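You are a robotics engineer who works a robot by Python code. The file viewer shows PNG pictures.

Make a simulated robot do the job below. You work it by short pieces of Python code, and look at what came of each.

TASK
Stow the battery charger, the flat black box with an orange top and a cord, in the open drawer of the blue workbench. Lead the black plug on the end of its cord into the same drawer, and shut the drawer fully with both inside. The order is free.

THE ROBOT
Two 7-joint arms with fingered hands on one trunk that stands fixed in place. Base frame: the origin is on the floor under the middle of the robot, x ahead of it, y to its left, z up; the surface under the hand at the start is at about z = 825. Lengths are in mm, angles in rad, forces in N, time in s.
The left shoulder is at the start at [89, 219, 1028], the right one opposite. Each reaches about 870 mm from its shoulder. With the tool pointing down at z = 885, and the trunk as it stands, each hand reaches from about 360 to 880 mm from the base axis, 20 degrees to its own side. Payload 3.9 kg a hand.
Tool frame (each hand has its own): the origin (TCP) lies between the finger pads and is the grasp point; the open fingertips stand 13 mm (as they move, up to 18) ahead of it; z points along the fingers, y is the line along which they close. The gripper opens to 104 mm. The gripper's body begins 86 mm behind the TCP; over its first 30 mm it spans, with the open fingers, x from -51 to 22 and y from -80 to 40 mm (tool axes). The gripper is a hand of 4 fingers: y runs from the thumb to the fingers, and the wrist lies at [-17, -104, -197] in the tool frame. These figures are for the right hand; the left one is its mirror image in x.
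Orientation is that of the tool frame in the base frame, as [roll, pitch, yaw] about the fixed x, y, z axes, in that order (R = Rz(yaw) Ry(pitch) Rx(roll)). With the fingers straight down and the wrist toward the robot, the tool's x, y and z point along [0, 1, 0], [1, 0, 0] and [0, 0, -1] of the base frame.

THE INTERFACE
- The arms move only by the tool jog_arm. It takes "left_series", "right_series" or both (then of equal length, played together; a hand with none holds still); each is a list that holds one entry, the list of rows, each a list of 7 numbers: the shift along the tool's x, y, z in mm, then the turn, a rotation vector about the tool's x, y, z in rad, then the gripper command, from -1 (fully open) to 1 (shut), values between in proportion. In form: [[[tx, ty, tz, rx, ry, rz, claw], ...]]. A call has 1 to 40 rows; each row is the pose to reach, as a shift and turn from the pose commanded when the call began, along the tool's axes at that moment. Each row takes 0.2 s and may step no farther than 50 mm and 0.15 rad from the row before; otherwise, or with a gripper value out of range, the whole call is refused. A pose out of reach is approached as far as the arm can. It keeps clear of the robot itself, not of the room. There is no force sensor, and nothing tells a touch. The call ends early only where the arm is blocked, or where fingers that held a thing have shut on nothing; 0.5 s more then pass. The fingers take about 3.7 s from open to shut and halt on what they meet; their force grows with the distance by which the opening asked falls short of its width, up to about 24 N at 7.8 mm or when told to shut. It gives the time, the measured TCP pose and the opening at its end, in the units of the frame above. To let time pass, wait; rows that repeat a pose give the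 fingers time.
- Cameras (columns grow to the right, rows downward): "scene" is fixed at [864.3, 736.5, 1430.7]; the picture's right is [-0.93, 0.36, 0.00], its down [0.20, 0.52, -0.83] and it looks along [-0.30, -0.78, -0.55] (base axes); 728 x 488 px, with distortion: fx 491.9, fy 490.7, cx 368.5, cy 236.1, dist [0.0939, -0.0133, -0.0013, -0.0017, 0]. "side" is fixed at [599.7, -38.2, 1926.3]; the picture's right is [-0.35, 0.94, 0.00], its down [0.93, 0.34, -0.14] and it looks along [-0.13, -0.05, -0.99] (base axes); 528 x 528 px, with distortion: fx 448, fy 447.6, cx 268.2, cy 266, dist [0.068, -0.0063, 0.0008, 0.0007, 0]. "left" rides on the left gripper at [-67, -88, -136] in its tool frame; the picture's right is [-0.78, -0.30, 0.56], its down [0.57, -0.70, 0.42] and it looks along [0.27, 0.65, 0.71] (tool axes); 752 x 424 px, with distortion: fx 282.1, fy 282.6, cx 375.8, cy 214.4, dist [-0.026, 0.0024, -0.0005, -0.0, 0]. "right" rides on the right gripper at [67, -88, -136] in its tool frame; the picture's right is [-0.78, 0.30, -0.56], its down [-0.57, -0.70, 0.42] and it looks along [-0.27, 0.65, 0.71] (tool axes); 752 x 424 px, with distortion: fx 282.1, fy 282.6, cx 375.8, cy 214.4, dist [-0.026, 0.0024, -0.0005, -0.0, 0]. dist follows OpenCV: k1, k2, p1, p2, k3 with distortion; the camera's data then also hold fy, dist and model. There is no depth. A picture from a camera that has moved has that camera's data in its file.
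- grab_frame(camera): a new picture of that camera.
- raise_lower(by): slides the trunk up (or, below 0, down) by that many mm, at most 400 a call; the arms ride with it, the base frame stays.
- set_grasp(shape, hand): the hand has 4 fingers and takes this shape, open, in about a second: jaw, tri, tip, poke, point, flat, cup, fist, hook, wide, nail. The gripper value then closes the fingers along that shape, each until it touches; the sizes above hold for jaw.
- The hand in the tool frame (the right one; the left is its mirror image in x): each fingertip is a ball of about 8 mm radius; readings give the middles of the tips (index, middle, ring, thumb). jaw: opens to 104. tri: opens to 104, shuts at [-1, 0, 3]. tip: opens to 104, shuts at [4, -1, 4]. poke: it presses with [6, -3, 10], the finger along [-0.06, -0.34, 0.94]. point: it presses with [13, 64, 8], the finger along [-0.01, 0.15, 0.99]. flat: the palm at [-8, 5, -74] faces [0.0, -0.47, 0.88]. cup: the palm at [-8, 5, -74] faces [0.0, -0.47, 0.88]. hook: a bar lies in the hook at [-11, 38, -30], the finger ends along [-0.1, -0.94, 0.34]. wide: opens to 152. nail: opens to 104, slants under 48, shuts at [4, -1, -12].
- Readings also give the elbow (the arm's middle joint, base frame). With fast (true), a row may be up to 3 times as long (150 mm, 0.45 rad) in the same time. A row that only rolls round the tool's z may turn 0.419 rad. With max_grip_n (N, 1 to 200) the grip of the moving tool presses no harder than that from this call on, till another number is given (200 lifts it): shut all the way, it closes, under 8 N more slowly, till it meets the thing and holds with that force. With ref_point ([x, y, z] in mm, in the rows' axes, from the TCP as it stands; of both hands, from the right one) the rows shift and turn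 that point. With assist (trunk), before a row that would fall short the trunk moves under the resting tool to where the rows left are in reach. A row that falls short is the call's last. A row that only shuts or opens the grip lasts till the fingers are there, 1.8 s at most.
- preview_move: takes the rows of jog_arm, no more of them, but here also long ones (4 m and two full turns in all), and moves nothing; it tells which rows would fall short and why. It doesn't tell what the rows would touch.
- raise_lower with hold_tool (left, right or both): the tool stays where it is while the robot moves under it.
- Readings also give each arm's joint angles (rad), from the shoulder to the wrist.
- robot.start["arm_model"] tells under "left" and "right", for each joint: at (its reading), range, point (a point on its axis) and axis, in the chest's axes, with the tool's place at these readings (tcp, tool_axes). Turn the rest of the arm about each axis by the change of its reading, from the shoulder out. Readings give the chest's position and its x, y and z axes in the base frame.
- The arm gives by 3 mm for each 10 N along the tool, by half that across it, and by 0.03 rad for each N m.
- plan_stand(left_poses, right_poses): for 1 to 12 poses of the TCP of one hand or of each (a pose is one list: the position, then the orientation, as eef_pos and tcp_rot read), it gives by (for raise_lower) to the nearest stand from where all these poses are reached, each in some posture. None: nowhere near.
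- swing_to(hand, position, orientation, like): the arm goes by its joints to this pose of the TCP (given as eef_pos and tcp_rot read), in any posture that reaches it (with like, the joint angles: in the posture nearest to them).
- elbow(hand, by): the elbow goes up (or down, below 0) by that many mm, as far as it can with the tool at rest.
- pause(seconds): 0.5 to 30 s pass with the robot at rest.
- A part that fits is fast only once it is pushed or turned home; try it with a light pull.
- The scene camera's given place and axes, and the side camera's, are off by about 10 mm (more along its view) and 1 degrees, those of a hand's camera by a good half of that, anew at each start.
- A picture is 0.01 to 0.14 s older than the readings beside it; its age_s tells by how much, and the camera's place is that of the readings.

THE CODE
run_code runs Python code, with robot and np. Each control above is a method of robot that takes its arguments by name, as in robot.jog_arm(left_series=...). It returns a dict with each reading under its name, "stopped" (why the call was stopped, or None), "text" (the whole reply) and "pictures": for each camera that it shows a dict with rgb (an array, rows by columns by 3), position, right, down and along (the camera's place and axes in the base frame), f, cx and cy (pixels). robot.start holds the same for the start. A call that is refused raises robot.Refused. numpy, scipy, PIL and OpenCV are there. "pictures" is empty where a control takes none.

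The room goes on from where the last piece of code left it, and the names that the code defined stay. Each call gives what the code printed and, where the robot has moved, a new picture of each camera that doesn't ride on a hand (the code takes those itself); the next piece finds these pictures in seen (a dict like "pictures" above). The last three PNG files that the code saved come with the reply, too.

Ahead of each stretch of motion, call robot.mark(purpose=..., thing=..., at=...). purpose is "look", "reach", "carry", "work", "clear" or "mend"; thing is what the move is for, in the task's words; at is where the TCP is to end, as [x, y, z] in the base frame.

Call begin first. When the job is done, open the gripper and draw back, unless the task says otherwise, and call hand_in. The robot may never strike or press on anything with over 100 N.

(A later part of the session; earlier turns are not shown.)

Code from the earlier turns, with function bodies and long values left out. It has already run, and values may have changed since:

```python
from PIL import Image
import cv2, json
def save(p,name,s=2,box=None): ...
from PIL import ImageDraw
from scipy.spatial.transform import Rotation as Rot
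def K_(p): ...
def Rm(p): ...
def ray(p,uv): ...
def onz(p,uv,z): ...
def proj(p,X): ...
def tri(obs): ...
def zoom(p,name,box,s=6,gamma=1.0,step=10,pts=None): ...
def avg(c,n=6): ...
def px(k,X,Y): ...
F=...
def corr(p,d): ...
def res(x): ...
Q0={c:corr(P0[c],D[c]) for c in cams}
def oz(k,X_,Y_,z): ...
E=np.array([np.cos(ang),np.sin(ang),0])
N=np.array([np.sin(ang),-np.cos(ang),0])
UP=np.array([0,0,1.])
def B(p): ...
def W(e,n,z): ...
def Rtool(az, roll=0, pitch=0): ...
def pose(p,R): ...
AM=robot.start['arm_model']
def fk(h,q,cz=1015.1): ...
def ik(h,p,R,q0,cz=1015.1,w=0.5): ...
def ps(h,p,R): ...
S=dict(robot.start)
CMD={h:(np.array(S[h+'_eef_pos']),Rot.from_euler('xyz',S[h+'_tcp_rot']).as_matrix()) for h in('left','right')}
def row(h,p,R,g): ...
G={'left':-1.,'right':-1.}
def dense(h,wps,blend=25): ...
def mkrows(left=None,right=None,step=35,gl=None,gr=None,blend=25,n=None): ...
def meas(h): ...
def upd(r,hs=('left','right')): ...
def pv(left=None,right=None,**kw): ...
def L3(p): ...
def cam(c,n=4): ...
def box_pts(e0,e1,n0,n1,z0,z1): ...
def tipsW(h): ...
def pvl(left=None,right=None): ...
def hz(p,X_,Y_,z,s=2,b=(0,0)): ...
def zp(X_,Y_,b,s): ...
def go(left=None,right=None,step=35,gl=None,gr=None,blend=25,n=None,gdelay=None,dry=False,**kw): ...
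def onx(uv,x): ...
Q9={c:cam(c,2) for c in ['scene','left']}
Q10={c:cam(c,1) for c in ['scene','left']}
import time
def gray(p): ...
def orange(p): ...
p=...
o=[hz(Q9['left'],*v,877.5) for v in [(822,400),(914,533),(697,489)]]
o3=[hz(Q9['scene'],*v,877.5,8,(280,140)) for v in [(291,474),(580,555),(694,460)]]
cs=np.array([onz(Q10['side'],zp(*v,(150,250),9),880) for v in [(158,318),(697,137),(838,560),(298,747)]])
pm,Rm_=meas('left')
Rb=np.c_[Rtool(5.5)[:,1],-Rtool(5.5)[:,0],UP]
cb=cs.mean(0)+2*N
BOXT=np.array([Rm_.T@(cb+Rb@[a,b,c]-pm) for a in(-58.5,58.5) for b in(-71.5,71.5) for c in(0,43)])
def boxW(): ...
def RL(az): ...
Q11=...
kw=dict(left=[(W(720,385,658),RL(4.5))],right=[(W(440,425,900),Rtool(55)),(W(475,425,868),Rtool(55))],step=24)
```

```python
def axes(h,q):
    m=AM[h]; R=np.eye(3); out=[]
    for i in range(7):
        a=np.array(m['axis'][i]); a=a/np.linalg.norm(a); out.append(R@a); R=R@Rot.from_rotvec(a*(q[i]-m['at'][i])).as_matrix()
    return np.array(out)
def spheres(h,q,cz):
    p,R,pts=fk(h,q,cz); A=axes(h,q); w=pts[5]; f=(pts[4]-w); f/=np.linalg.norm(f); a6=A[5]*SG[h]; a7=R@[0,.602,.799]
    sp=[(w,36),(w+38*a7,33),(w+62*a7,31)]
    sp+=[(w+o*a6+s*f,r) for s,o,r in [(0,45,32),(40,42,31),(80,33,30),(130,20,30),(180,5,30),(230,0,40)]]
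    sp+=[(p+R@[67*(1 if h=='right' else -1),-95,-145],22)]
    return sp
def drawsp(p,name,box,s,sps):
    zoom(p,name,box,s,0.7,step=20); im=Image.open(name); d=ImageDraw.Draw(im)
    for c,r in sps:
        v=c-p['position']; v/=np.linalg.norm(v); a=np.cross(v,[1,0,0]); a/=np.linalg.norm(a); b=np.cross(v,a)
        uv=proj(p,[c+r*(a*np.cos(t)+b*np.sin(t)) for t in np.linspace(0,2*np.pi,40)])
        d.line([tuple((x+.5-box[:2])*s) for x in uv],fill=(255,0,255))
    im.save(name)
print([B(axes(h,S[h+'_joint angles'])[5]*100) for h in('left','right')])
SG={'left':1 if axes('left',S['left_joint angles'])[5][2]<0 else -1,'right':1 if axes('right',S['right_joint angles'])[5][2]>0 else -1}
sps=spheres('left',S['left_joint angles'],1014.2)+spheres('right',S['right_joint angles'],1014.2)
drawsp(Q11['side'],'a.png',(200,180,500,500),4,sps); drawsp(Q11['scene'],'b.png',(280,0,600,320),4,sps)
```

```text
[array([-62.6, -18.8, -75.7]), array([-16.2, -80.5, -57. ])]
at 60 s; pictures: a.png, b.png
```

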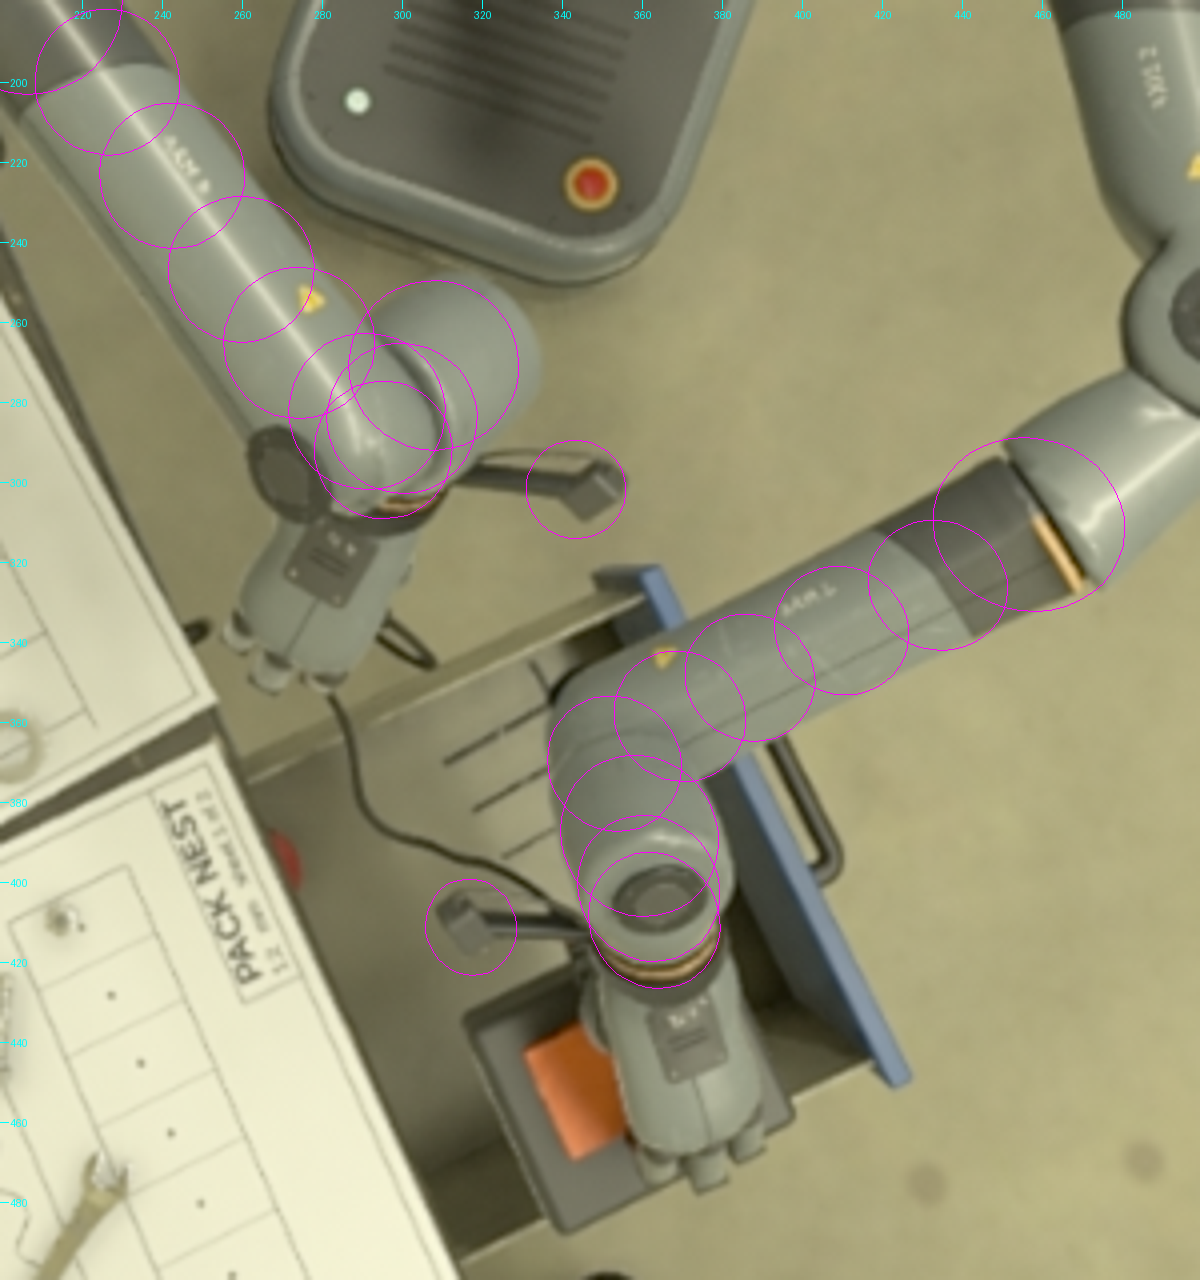

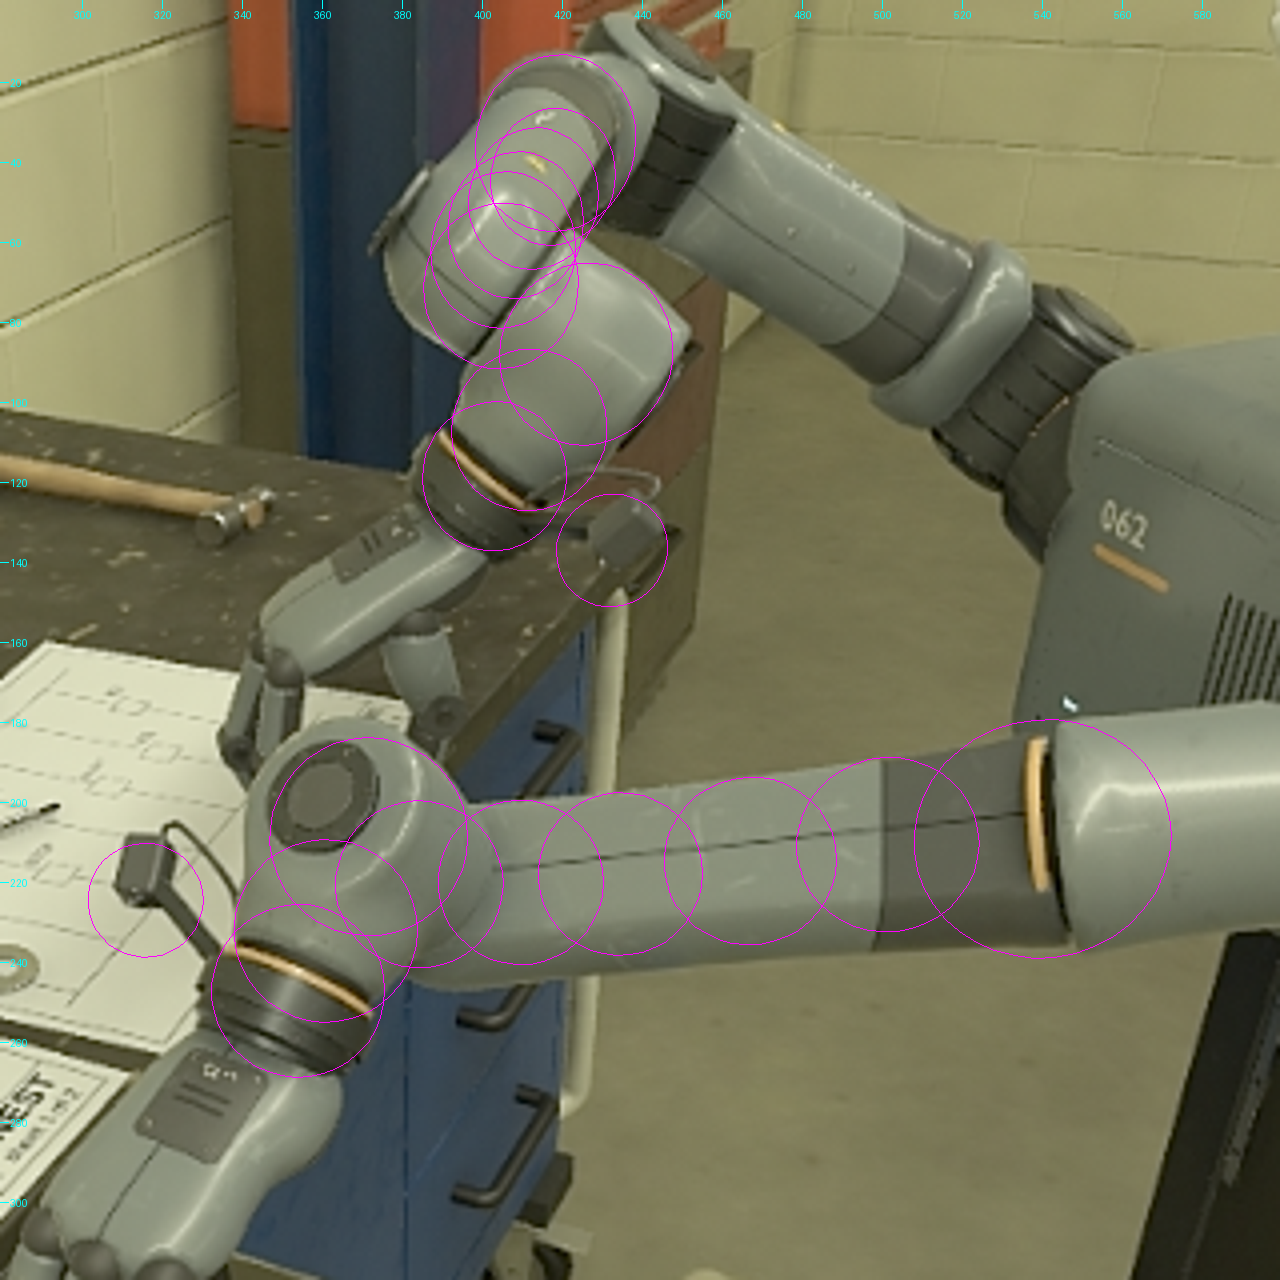

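```python
def spheres(h,q,cz):
    p,R,pts=fk(h,q,cz); A=axes(h,q); w=pts[5]; f=(pts[4]-w); f/=np.linalg.norm(f); a6=A[5]*SG[h]; a7=R@[0,.602,.799]; sx=1 if h=='right' else -1
    sp=[(w-6*a6,39),(w+20*a7,35),(w+40*a7,33),(w+62*a7,31)]
    s_=np.arange(0,240,15.); sp+=[(w+np.interp(s,[0,40,80,130,180,230],[50,45,36,24,10,0])*a6+s*f,np.interp(s,[0,80,180,230],[38,35,36,40])) for s in s_]
    sp+=[(p+R@[67*sx,-95,-146],18)]
    sp+=[(p+R@[x*sx,y,z],r) for x,y,z,r in[(-17,-50,-125,26),(-5,-35,-100,24),(-28,-35,-108,20),(0,-35,-70,20),(0,-40,-42,12),(-35,0,-85,15),(-35,25,-65,13),(10,25,-65,13),(-35,35,-30,11),(10,35,-30,11)]]
    return sp
OBS={'side':((505,240,590),(509,640,764)),'front':((492,222,590),(834,241,774)),'far':((813,240,590),(818,640,764)),'top':((-400,516,795),(895,1100,827))}
def clear(h,q,cz):
    out={}
    for k,(lo,hi) in OBS.items():
        d=[np.linalg.norm(B(c)-np.clip(B(c),lo,hi))-r for c,r in spheres(h,q,cz)]; out[k]=(round(min(d)),int(np.argmin(d)))
    return out
for az,e_,n_ in [(4.5,720,385),(4.5,735,385),(4.5,735,400),(10,730,385),(10,730,400),(15,726,400),(15,726,385),(20,722,400)]:
    q=np.array(S['left_joint angles'])
    for z in (800,720,645): q,err=ik('left',W(e_,n_,z),RL(az),q,1014)
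    bx=np.array([B(W(e_,n_,645)+RL(az)@b) for b in BOXT[::2]])
    print(az,e_,n_,q[3].round(2),clear('left',q,1014),bx[:,:2].round().tolist(),end=' ')
    pvl(left=[(W(e_,n_,644),RL(az))],right=[(W(450,430,880),Rtool(55))])
```

```text
4.5 720 385 0.99 {'side': (6, 4), 'front': (13, 8), 'far': (52, 29), 'top': (68, 20)} [[669.0, 313.0], [670.0, 456.0], [786.0, 312.0], [787.0, 455.0]] every row is in reach
4.5 735 385 0.91 {'side': (19, 5), 'front': (14, 8), 'far': (36, 29), 'top': (68, 20)} [[684.0, 313.0], [685.0, 456.0], [801.0, 312.0], [802.0, 455.0]] every row is in reach
4.5 735 400 0.79 {'side': (16, 6), 'front': (22, 10), 'far': (36, 29), 'top': (54, 20)} [[684.0, 328.0], [685.0, 471.0], [801.0, 327.0], [802.0, 470.0]] every row is in reach
10 730 385 0.99 {'side': (20, 5), 'front': (5, 8), 'far': (38, 29), 'top': (80, 20)} [[686.0, 309.0], [674.0, 451.0], [803.0, 319.0], [790.0, 461.0]] every row is in reach
10 730 400 0.89 {'side': (19, 6), 'front': (14, 9), 'far': (38, 29), 'top': (66, 20)} [[686.0, 324.0], [674.0, 466.0], [803.0, 334.0], [790.0, 476.0]] every row is in reach
15 726 400 0.96 {'side': (22, 5), 'front': (5, 8), 'far': (40, 29), 'top': (77, 20)} [[689.0, 320.0], [664.0, 461.0], [804.0, 340.0], [780.0, 481.0]] every row is in reach
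15 726 385 1.05 {'side': (23, 5), 'front': (-4, 7), 'far': (40, 29), 'top': (91, 20)} [[689.0, 305.0], [664.0, 446.0], [804.0, 325.0], [780.0, 466.0]] every row is in reach
20 722 400 1.01 {'side': (25, 6), 'front': (-3, 7), 'far': (41, 29), 'top': (88, 20)} [[692.0, 317.0], [655.0, 455.0], [805.0, 347.0], [768.0, 486.0]] every row is in reach
at 60 s; pictures: scene, side
```

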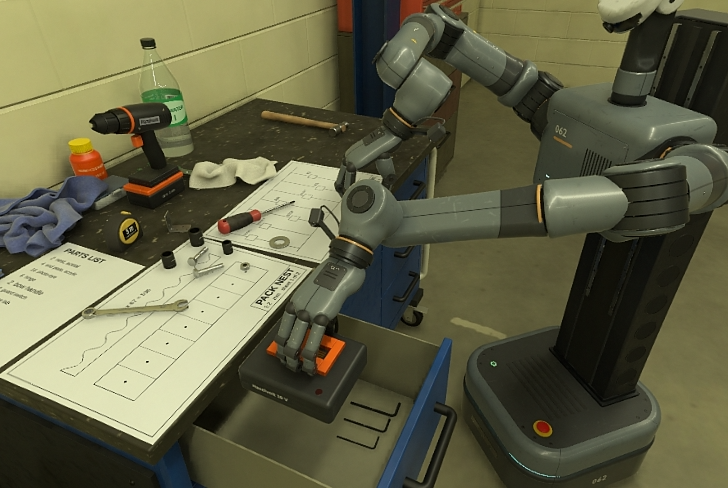

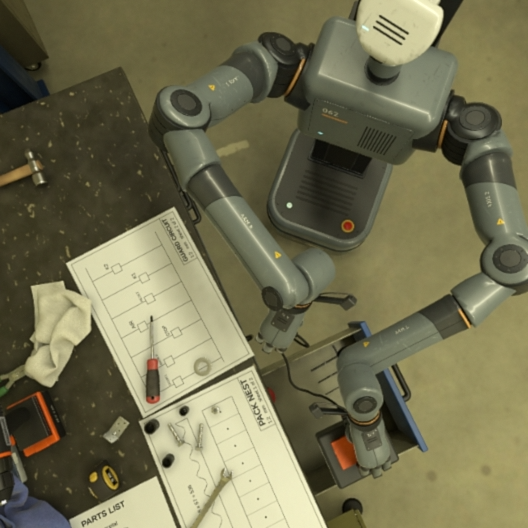

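```python
robot.mark(purpose='carry',thing='battery charger',at=L3(W(733,398,645)))
kw=dict(left=[(W(727,394,790),RL(5.5)),(W(733,398,675),RL(6))],right=[(W(438,430,915),Rtool(55)),(W(466,434,868),Rtool(55))],step=22)
if go(**kw,dry=True):
    go(**kw)
    print(clear('left',S['left_joint angles'],S['chest position'][2]),clear('right',S['right_joint angles'],S['chest position'][2]))
    q,err=ik('left',W(733,398,644),RL(6),S['left_joint angles'],S['chest position'][2]); print(q,clear('left',q,S['chest position'][2]))
    Q12={c:cam(c,3) for c in ['scene','left','right','side']}
    print(orange(Q12['left']))
    zoom(Q12['right'],'a.png',(0,0,752,424),2,0.7,step=50)
    zoom(Q12['left'],'c.png',(0,0,752,424),2,0.7,step=50,pts=proj(Q12['left'],boxW()))
    zoom(Q12['scene'],'b.png',(200,160,520,488),3.5,0.6,step=20,pts=proj(Q12['scene'],boxW()))
```

```text
14 rows: every row is in reach
t 63.6 stopped stopped in row 14 (left hand): the held thing left the tool; the commanded pose is now the measured one chest z 1013.7
t: 63.6
left_eef_pos: [798.3, 240.3, 676.4]
left_tcp_rot: [2.922, 0.07, 2.253]
left_finger_gap: 15.6
left_shape: wide
left_fingertips: [[-7.6, 0.7, -2.4], [10.7, 9.4, 0.7], [30.7, 23.4, -0.5], [-1.7, -21.6, 4.2]]
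left_joint angles: [1.4, 0.588, -1.955, 0.977, 0.852, -0.906, 1.981]
left_elbow: [368.0, 290.6, 987.1]
right_eef_pos: [635.5, 23.3, 869.0]
right_tcp_rot: [3.139, 0.0, 1.4]
right_finger_gap: 25.4
right_shape: wide
right_fingertips: [[9.1, 19.6, 3.7], [-11.1, 22.0, 3.4], [-30.2, 15.1, -0.3], [0.2, -25.8, 3.5]]
right_joint angles: [1.908, 0.661, -1.693, 1.333, -1.728, 1.168, -1.829]
right_elbow: [356.2, -258.4, 1148.0]
left joints allow a turn about the tool's z of: [1.571, -0.349]
right joints allow a turn about the tool's z of: [1.396, -0.873]
trunk travel left (down, up): [-467.0, 473.0]
chest position: [1.9, 0.9, 1013.7]
chest axes: [[1.0, 0.0001, -0.0008], [-0.0001, 1.0, -0.0004], [0.0008, 0.0004, 1.0]]
stopped in row 14 (left hand): the held thing left the tool; the commanded pose is now the measured one
left [733.  397.1 676.4] err [ 0.  -0.9  1.4] 0.002 gap 15.6 q [1.4, 0.588, -1.955, 0.977, 0.852, -0.906, 1.981] elbow [465.5  56.4 987.1]
   tips [[-7.6, 0.7, -2.4], [10.7, 9.4, 0.7], [30.7, 23.4, -0.5], [-1.7, -21.6, 4.2]]
right [464.3 434.5 869. ] err [-1.7  0.5  1. ] 0.003 gap 25.4 q [1.908, 0.661, -1.693, 1.333, -1.728, 1.168, -1.829] elbow [  67.6  434.8 1148. ]
   tips [[9.1, 19.6, 3.7], [-11.1, 22.0, 3.4], [-30.2, 15.1, -0.3], [0.2, -25.8, 3.5]]
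{'side': (32, 4), 'front': (41, 8), 'far': (38, 29), 'top': (57, 20)} {'side': (126, 30), 'front': (206, 25), 'far': (338, 30), 'top': (70, 29)}
[ 1.337  0.502 -1.972  0.84   0.857 -0.852  1.978] {'side': (17, 6), 'front': (19, 9), 'far': (38, 29), 'top': (59, 20)}
(np.float64(428.55), np.float64(269.38), 6078)
at 64 s; pictures: scene, side, a.png, c.png, b.png
```

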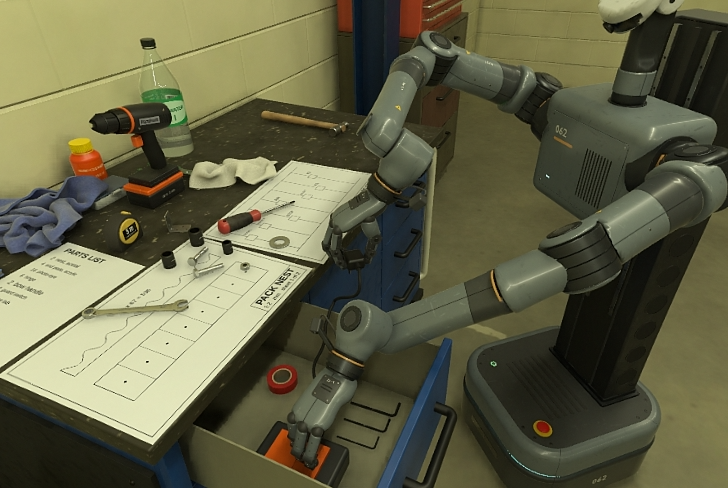

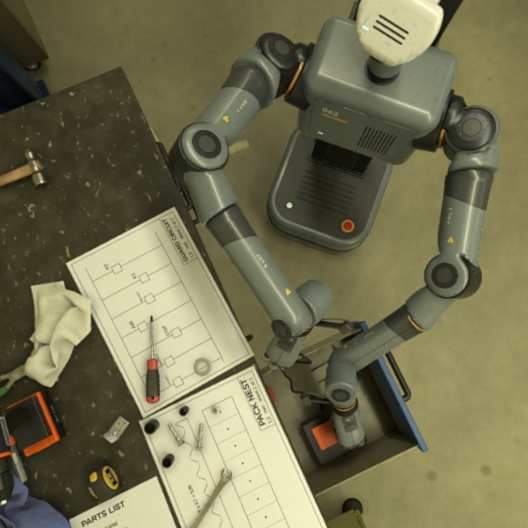

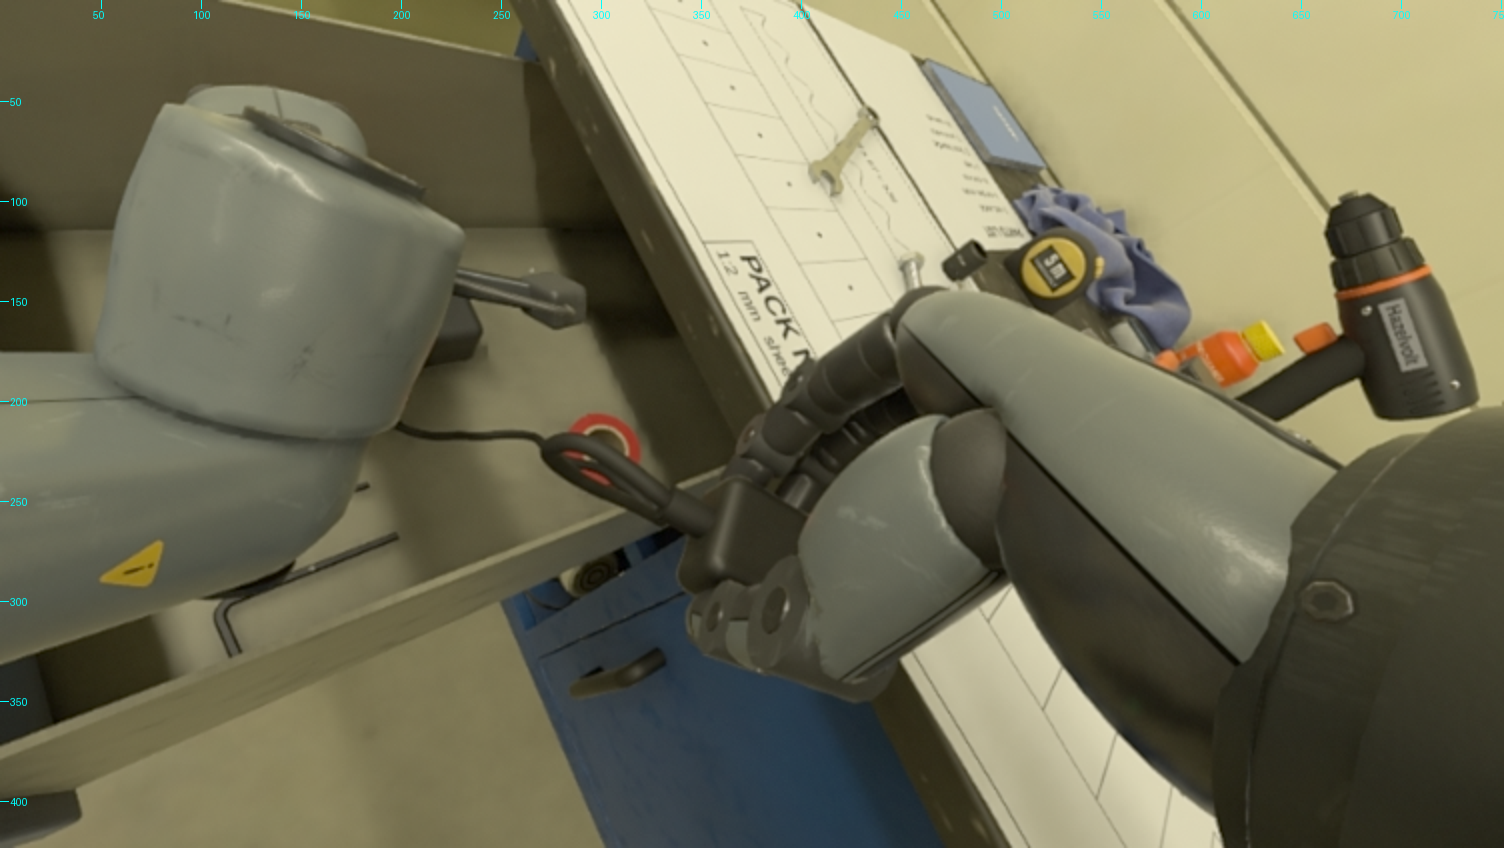

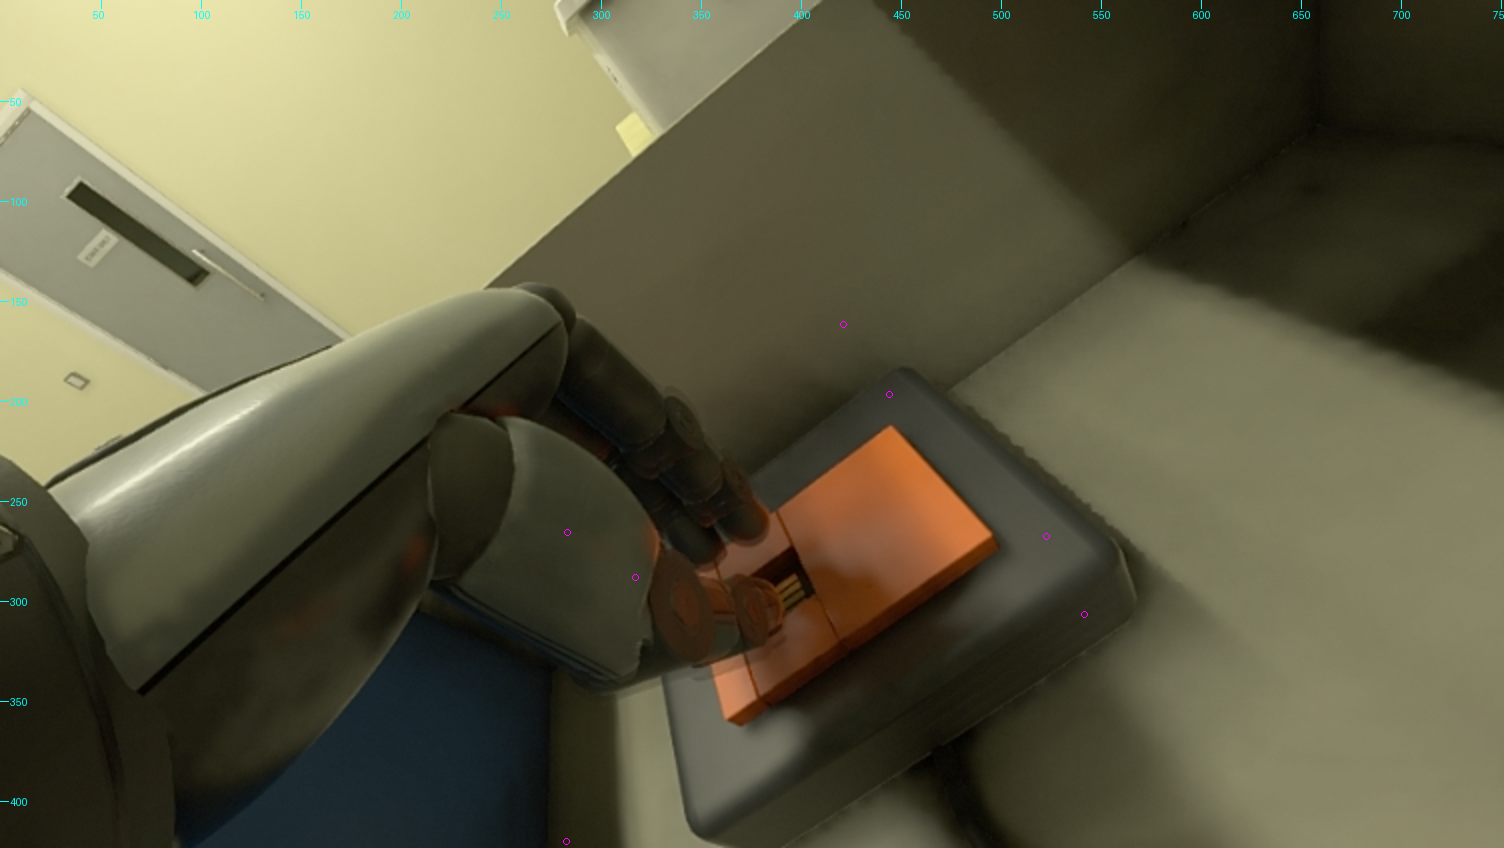

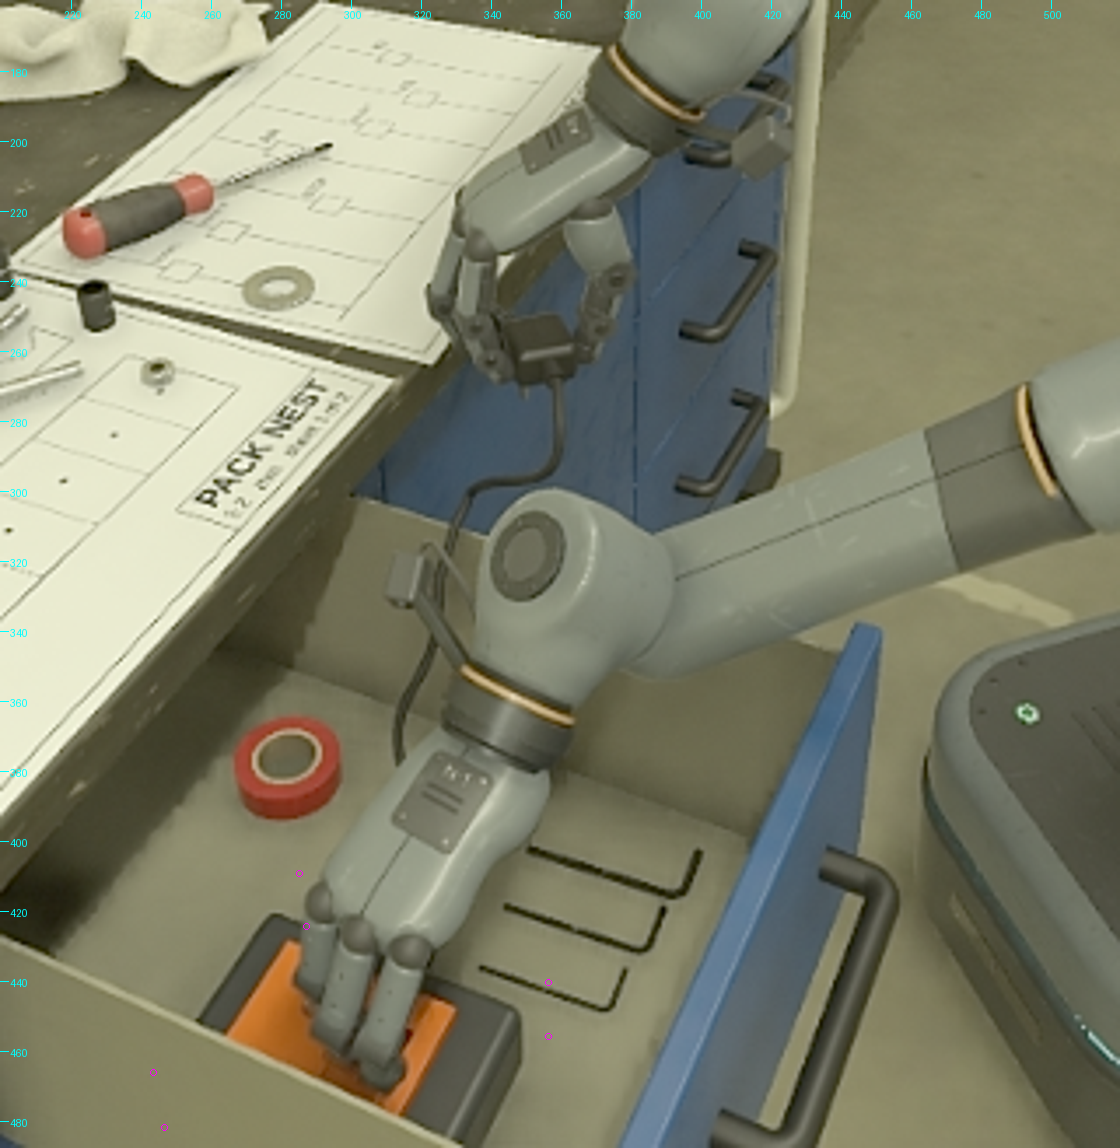

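```python
CMD['left']=meas('left'); CMD['right']=meas('right')
print('orange',[hz(Q12['left'],*v,648.5) for v in [(891,424),(996,532),(725,718)]])
res_=[]
q0=np.array(S['right_joint angles'])
import itertools
for cz,az,pit,(e_,n_) in itertools.product((834,874),(25,40,55),(0,8,16),((570,420),(580,425),(590,425),(600,425),(585,445),(610,420))):
    R=Rtool(az,0,pit); p=W(e_,n_,631)
    w=p+R@[-17,-104,-197]; d=np.linalg.norm(w-[89,-219,cz+14])
    if d>640 or d<590: continue
    q,err=ik('right',p,R,np.array([1.75,0.25,-1.72,0.8,-1.65,1.15,-2.2]),cz)
    if err>1: continue
    c=clear('right',q,cz); res_.append((min(v[0] for v in c.values()),cz,az,pit,e_,n_,round(d),q.round(2).tolist(),c))
res_.sort(key=lambda r:-r[0])
for r_ in res_[:30]: print(r_)
```

```text
orange [array([763.6, 459.5, 648.5]), array([703.9, 461.7, 648.5]), array([702.7, 365.5, 648.5])]
(10, 834, 40, 0, 610, 420, 630, [1.71, 0.01, -1.61, 0.27, -1.56, 0.96, -2.54], {'side': (10, 2), 'front': (49, 20), 'far': (159, 30), 'top': (68, 4)})
(10, 834, 40, 8, 590, 425, 638, [1.75, -0.07, -2.57, 0.12, -0.42, 1.03, -2.75], {'side': (10, 3), 'front': (68, 20), 'far': (176, 30), 'top': (46, 4)})
(10, 834, 55, 0, 600, 425, 633, [1.73, -0.07, -1.67, 0.17, -1.61, 1.08, -2.28], {'side': (10, 3), 'front': (50, 20), 'far': (174, 30), 'top': (88, 4)})
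(10, 874, 40, 0, 610, 420, 633, [1.64, -0.06, -1.62, 0.18, -1.56, 0.9, -2.57], {'side': (10, 2), 'front': (49, 20), 'far': (159, 30), 'top': (67, 4)})
(10, 874, 55, 0, 600, 425, 636, [1.62, -0.15, -0.78, 0.1, -2.54, 1.05, -2.31], {'side': (10, 3), 'front': (50, 20), 'far': (174, 30), 'top': (87, 4)})
(7, 834, 55, 8, 580, 425, 635, [1.72, -0.06, -1.61, 0.11, -1.53, 1.17, -2.4], {'side': (7, 3), 'front': (68, 20), 'far': (192, 30), 'top': (65, 4)})
(7, 874, 55, 8, 580, 425, 636, [1.59, -0.11, -0.46, 0.12, -2.74, 1.17, -2.41], {'side': (7, 3), 'front': (68, 20), 'far': (192, 30), 'top': (65, 4)})
(5, 834, 25, 0, 610, 420, 626, [1.66, 0.09, -1.52, 0.35, -1.48, 0.87, -2.86], {'side': (5, 3), 'front': (60, 20), 'far': (156, 30), 'top': (39, 4)})
(5, 874, 25, 0, 610, 420, 629, [1.6, 0.04, -1.54, 0.29, -1.49, 0.82, -2.89], {'side': (5, 3), 'front': (60, 20), 'far': (156, 30), 'top': (39, 4)})
(2, 834, 40, 8, 580, 425, 628, [1.7, 0.08, -1.57, 0.32, -1.5, 1.08, -2.61], {'side': (2, 3), 'front': (69, 20), 'far': (186, 30), 'top': (46, 4)})
(2, 874, 40, 8, 580, 425, 630, [1.64, 0.03, -1.58, 0.27, -1.51, 1.02, -2.62], {'side': (2, 3), 'front': (69, 20), 'far': (186, 30), 'top': (46, 4)})
(1, 834, 40, 0, 600, 425, 622, [1.71, 0.1, -1.62, 0.43, -1.59, 0.95, -2.46], {'side': (1, 3), 'front': (54, 20), 'far': (169, 30), 'top': (63, 4)})
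(1, 834, 55, 0, 590, 425, 624, [1.75, 0.05, -1.68, 0.4, -1.64, 1.08, -2.16], {'side': (1, 3), 'front': (50, 20), 'far': (184, 30), 'top': (88, 4)})
(1, 874, 40, 0, 600, 425, 624, [1.65, 0.06, -1.64, 0.38, -1.61, 0.9, -2.46], {'side': (1, 3), 'front': (54, 20), 'far': (169, 30), 'top': (63, 4)})
(1, 874, 55, 0, 590, 425, 626, [1.69, -0.0, -1.7, 0.34, -1.66, 1.03, -2.16], {'side': (1, 3), 'front': (50, 20), 'far': (184, 30), 'top': (88, 4)})
(0, 834, 25, 8, 580, 425, 627, [1.66, 0.12, -1.5, 0.35, -1.44, 1.02, -2.93], {'side': (0, 3), 'front': (75, 20), 'far': (183, 30), 'top': (24, 4)})
(0, 874, 25, 8, 580, 425, 629, [1.6, 0.08, -1.51, 0.3, -1.45, 0.96, -2.94], {'side': (0, 3), 'front': (75, 20), 'far': (183, 30), 'top': (24, 4)})
(-1, 834, 55, 8, 570, 420, 624, [1.74, 0.09, -1.63, 0.4, -1.56, 1.17, -2.26], {'side': (-1, 3), 'front': (64, 20), 'far': (202, 30), 'top': (70, 4)})
(-1, 874, 55, 8, 570, 420, 626, [1.68, 0.04, -1.65, 0.36, -1.58, 1.11, -2.25], {'side': (-1, 3), 'front': (64, 20), 'far': (202, 30), 'top': (70, 4)})
(-3, 834, 55, 0, 585, 445, 623, [1.74, 0.08, -1.68, 0.4, -1.64, 1.07, -2.19], {'side': (-3, 3), 'front': (70, 20), 'far': (189, 30), 'top': (69, 4)})
(-3, 874, 55, 0, 585, 445, 626, [1.68, 0.03, -1.7, 0.35, -1.66, 1.01, -2.19], {'side': (-3, 3), 'front': (70, 20), 'far': (189, 30), 'top': (69, 4)})
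(-4, 834, 25, 0, 600, 425, 618, [1.66, 0.17, -1.53, 0.48, -1.51, 0.87, -2.8], {'side': (-4, 3), 'front': (65, 20), 'far': (166, 30), 'top': (34, 4)})
(-4, 834, 40, 8, 570, 420, 617, [1.71, 0.17, -1.58, 0.5, -1.53, 1.07, -2.51], {'side': (-4, 3), 'front': (64, 20), 'far': (196, 30), 'top': (51, 4)})
(-4, 874, 25, 0, 600, 425, 621, [1.6, 0.13, -1.55, 0.44, -1.52, 0.81, -2.81], {'side': (-4, 3), 'front': (65, 20), 'far': (166, 30), 'top': (34, 4)})
(-4, 874, 40, 8, 570, 420, 619, [1.65, 0.13, -1.6, 0.47, -1.55, 1.02, -2.51], {'side': (-4, 3), 'front': (64, 20), 'far': (196, 30), 'top': (51, 4)})
(-6, 834, 25, 8, 570, 420, 616, [1.66, 0.21, -1.51, 0.51, -1.47, 1.01, -2.84], {'side': (-6, 3), 'front': (70, 20), 'far': (193, 30), 'top': (29, 4)})
(-6, 874, 25, 8, 570, 420, 618, [1.6, 0.17, -1.53, 0.48, -1.48, 0.96, -2.84], {'side': (-6, 3), 'front': (70, 20), 'far': (193, 30), 'top': (29, 4)})
(-8, 834, 40, 0, 590, 425, 612, [1.72, 0.18, -1.63, 0.56, -1.61, 0.95, -2.4], {'side': (-8, 3), 'front': (54, 20), 'far': (179, 30), 'top': (64, 4)})
(-8, 834, 55, 0, 580, 425, 614, [1.77, 0.13, -1.69, 0.54, -1.66, 1.08, -2.1], {'side': (-8, 3), 'front': (50, 20), 'far': (194, 30), 'top': (89, 4)})
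(-8, 874, 40, 0, 590, 425, 615, [1.67, 0.14, -1.66, 0.52, -1.63, 0.9, -2.38], {'side': (-8, 3), 'front': (54, 20), 'far': (179, 30), 'top': (64, 4)})
at 64 s; pictures: none, as the robot has not moved
```

```python
lp=(W(700,120,900),Rtool(60))
for e_ in (590,600,606,612,618):
    print(e_,end=' '); pvl(right=[(W(e_,420,631+170),Rtool(40))],left=[lp])
from scipy.optimize import minimize
def hand_clear(p,R):
    w=p+R@[-17,-104,-197]; a7=R@[0,.602,.799]
    sp=[(w,40),(w+20*a7,35),(w+40*a7,33),(w+52*a7,32),(w+62*a7,31)]+[(p+R@[x,y,z],r) for x,y,z,r in[(67,-95,-146,18),(-17,-50,-125,26),(-5,-35,-100,24),(-28,-35,-108,20),(0,-35,-70,20),(0,-42,-42,12),(0,-42,-10,10),(-35,0,-85,15),(-35,25,-65,13),(10,25,-65,13),(-35,40,-30,11),(10,40,-30,11),(-32,30,0,9)]]
    return min(np.linalg.norm((b:=np.array([c@E,c@N,c[2]]))-np.clip(b,lo,hi))-r for c,r in sp for lo,hi in OBS.values())
for Dm in (612,620,626):
    best=[]
    for az,pit,rol in itertools.product((30,45,60,75,90),(-8,0,6,12),(-12,-6,0,6,12)):
        R=Rtool(az,rol,pit); o=R@[-17,-104,-197]
        for n_ in (415,):
            ew=-92.7+np.sqrt(Dm**2-(n_+o@N-217.5)**2); e_=ew-o@E
            best.append((round(hand_clear(W(e_,n_,632),R),1),az,pit,rol,round(e_),n_))
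    print(Dm,sorted(best)[::-1][:6])
```

```text
590 every row is in reach
600 every row is in reach
606 every row is in reach
612 every row is in reach
618 every row is in reach
612 [(np.float64(-1.7), 30, 0, -12, 584, 415), (np.float64(-2.5), 30, 0, -6, 591, 415), (np.float64(-2.9), 30, 6, -12, 563, 415), (np.float64(-3.3), 30, 6, -6, 570, 415), (np.float64(-3.6), 30, -8, -12, 611, 415), (np.float64(-4.3), 45, -8, -6, 601, 415)]
620 [(np.float64(5.0), 30, 0, -12, 593, 415), (np.float64(4.1), 30, 0, -6, 599, 415), (np.float64(2.9), 30, 6, -12, 571, 415), (np.float64(2.7), 30, -8, -12, 619, 415), (np.float64(2.4), 45, 0, 0, 598, 415), (np.float64(2.4), 45, 0, -6, 586, 415)]
626 [(np.float64(9.9), 30, 0, -12, 599, 415), (np.float64(8.9), 30, 0, -6, 605, 415), (np.float64(7.8), 45, 0, -6, 592, 415), (np.float64(7.8), 30, 6, -12, 578, 415), (np.float64(7.3), 45, 0, 0, 604, 415), (np.float64(7.2), 30, -8, -12, 625, 415)]
at 64 s; pictures: scene, side
```

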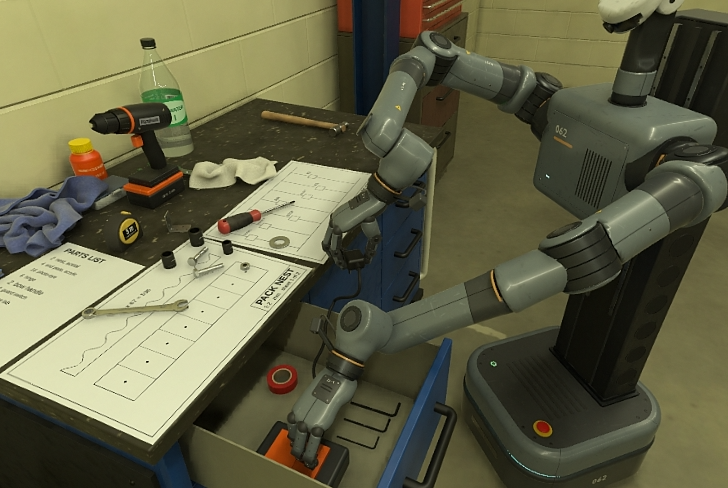

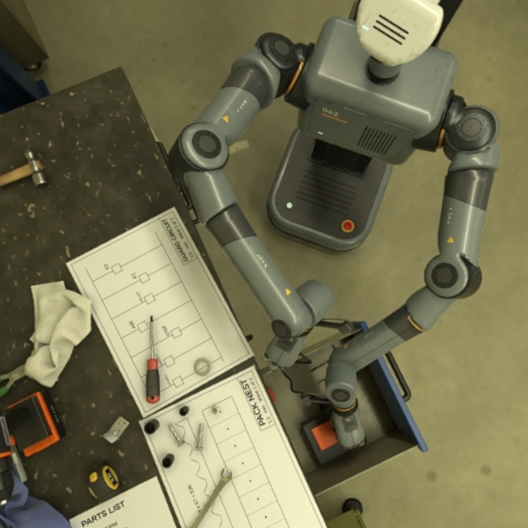

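```python
SPAN={}
def mkrows(left=None,right=None,step=35,gl=None,gr=None,blend=25,n=None):
    d={h:dense(h,w,blend) for h,w in(('left',left),('right',right)) if w}
    if n is None: n=int(np.clip(np.ceil(max(v[1] for v in d.values())/step*1.3),2,40))
    t=np.linspace(0,1,1001); v=np.clip(np.minimum(t,1-t)/0.22,0,1); u=np.cumsum(v); u=(u-u[0])/(u[-1]-u[0])
    out={};ends={}
    for h,(A,L) in d.items():
        t0,t1=SPAN.get(h,(0,1)); us=np.interp((np.arange(1,n+1)/n-t0)/(t1-t0),t,u)
        g={'left':gl,'right':gr}[h]; g=G[h] if g is None else g
        rows=[]
        for x in us:
            a=np.array([np.interp(x*399,np.arange(400),A[:,k]) for k in range(6)])
            R=CMD[h][1]@Rot.from_rotvec(a[3:]).as_matrix(); rows.append(row(h,a[:3],R,g))
        out[h+'_series']=[rows]; ends[h]=(a[:3],R,g)
    return out,ends
SPAN={'right':(0.45,1)}
kw=dict(left=[(W(735,392,830),RL(8)),(W(700,260,890),Rtool(60,0,-8)),(W(640,125,830),Rtool(90,0,-30))],right=[(W(560,428,850),Rtool(46)),(W(606,420,800),Rtool(42,-2))],step=36,blend=60)
if go(**kw,dry=True):
    robot.mark(purpose='carry',thing='black plug',at=L3(W(606,420,631)))
    go(**kw)
    cz=S['chest position'][2]
    print(clear('left',S['left_joint angles'],cz-160),clear('right',S['right_joint angles'],cz-169))
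    Q13={c:cam(c,3) for c in ['scene','left','right','side']}
    zoom(Q13['right'],'a.png',(0,0,752,424),2,0.6,step=50)
    zoom(Q13['left'],'c.png',(0,0,752,424),2,0.6,step=50)
    zoom(Q13['scene'],'b.png',(200,200,620,488),3.5,0.6,step=20,pts=proj(Q13['scene'],tipsW('left')))
SPAN={}
```

```text
23 rows: every row is in reach
t 71.7 stopped None chest z 1014.5
left [638.4 125.7 830.1] err [-1.6  0.7  0.1] 0.004 gap 0.0 q [-0.045, 0.88, 0.4, 1.944, 1.716, -1.143, -0.71] elbow [ 382.5 -258.8  837.9]
   tips [[-7.1, 3.9, 4.6], [11.6, 3.5, 4.2], [29.7, 4.5, 0.2], [0.2, -7.0, 2.1]]
right [609.1 419.2 801.1] err [ 3.1 -0.8  1.1] 0.003 gap 25.3 q [1.696, -0.058, -1.578, 0.187, -1.632, 0.983, -2.525] elbow [ 186.   307.7 1026.4]
   tips [[9.1, 19.6, 3.7], [-10.5, 23.1, 3.3], [-30.2, 15.1, -0.3], [0.5, -25.0, 2.7]]
{'side': (144, 30), 'front': (70, 29), 'far': (161, 29), 'top': (373, 29)} {'side': (13, 2), 'front': (43, 20), 'far': (161, 30), 'top': (78, 4)}
at 72 s; pictures: scene, side, a.png, c.png, b.png
```

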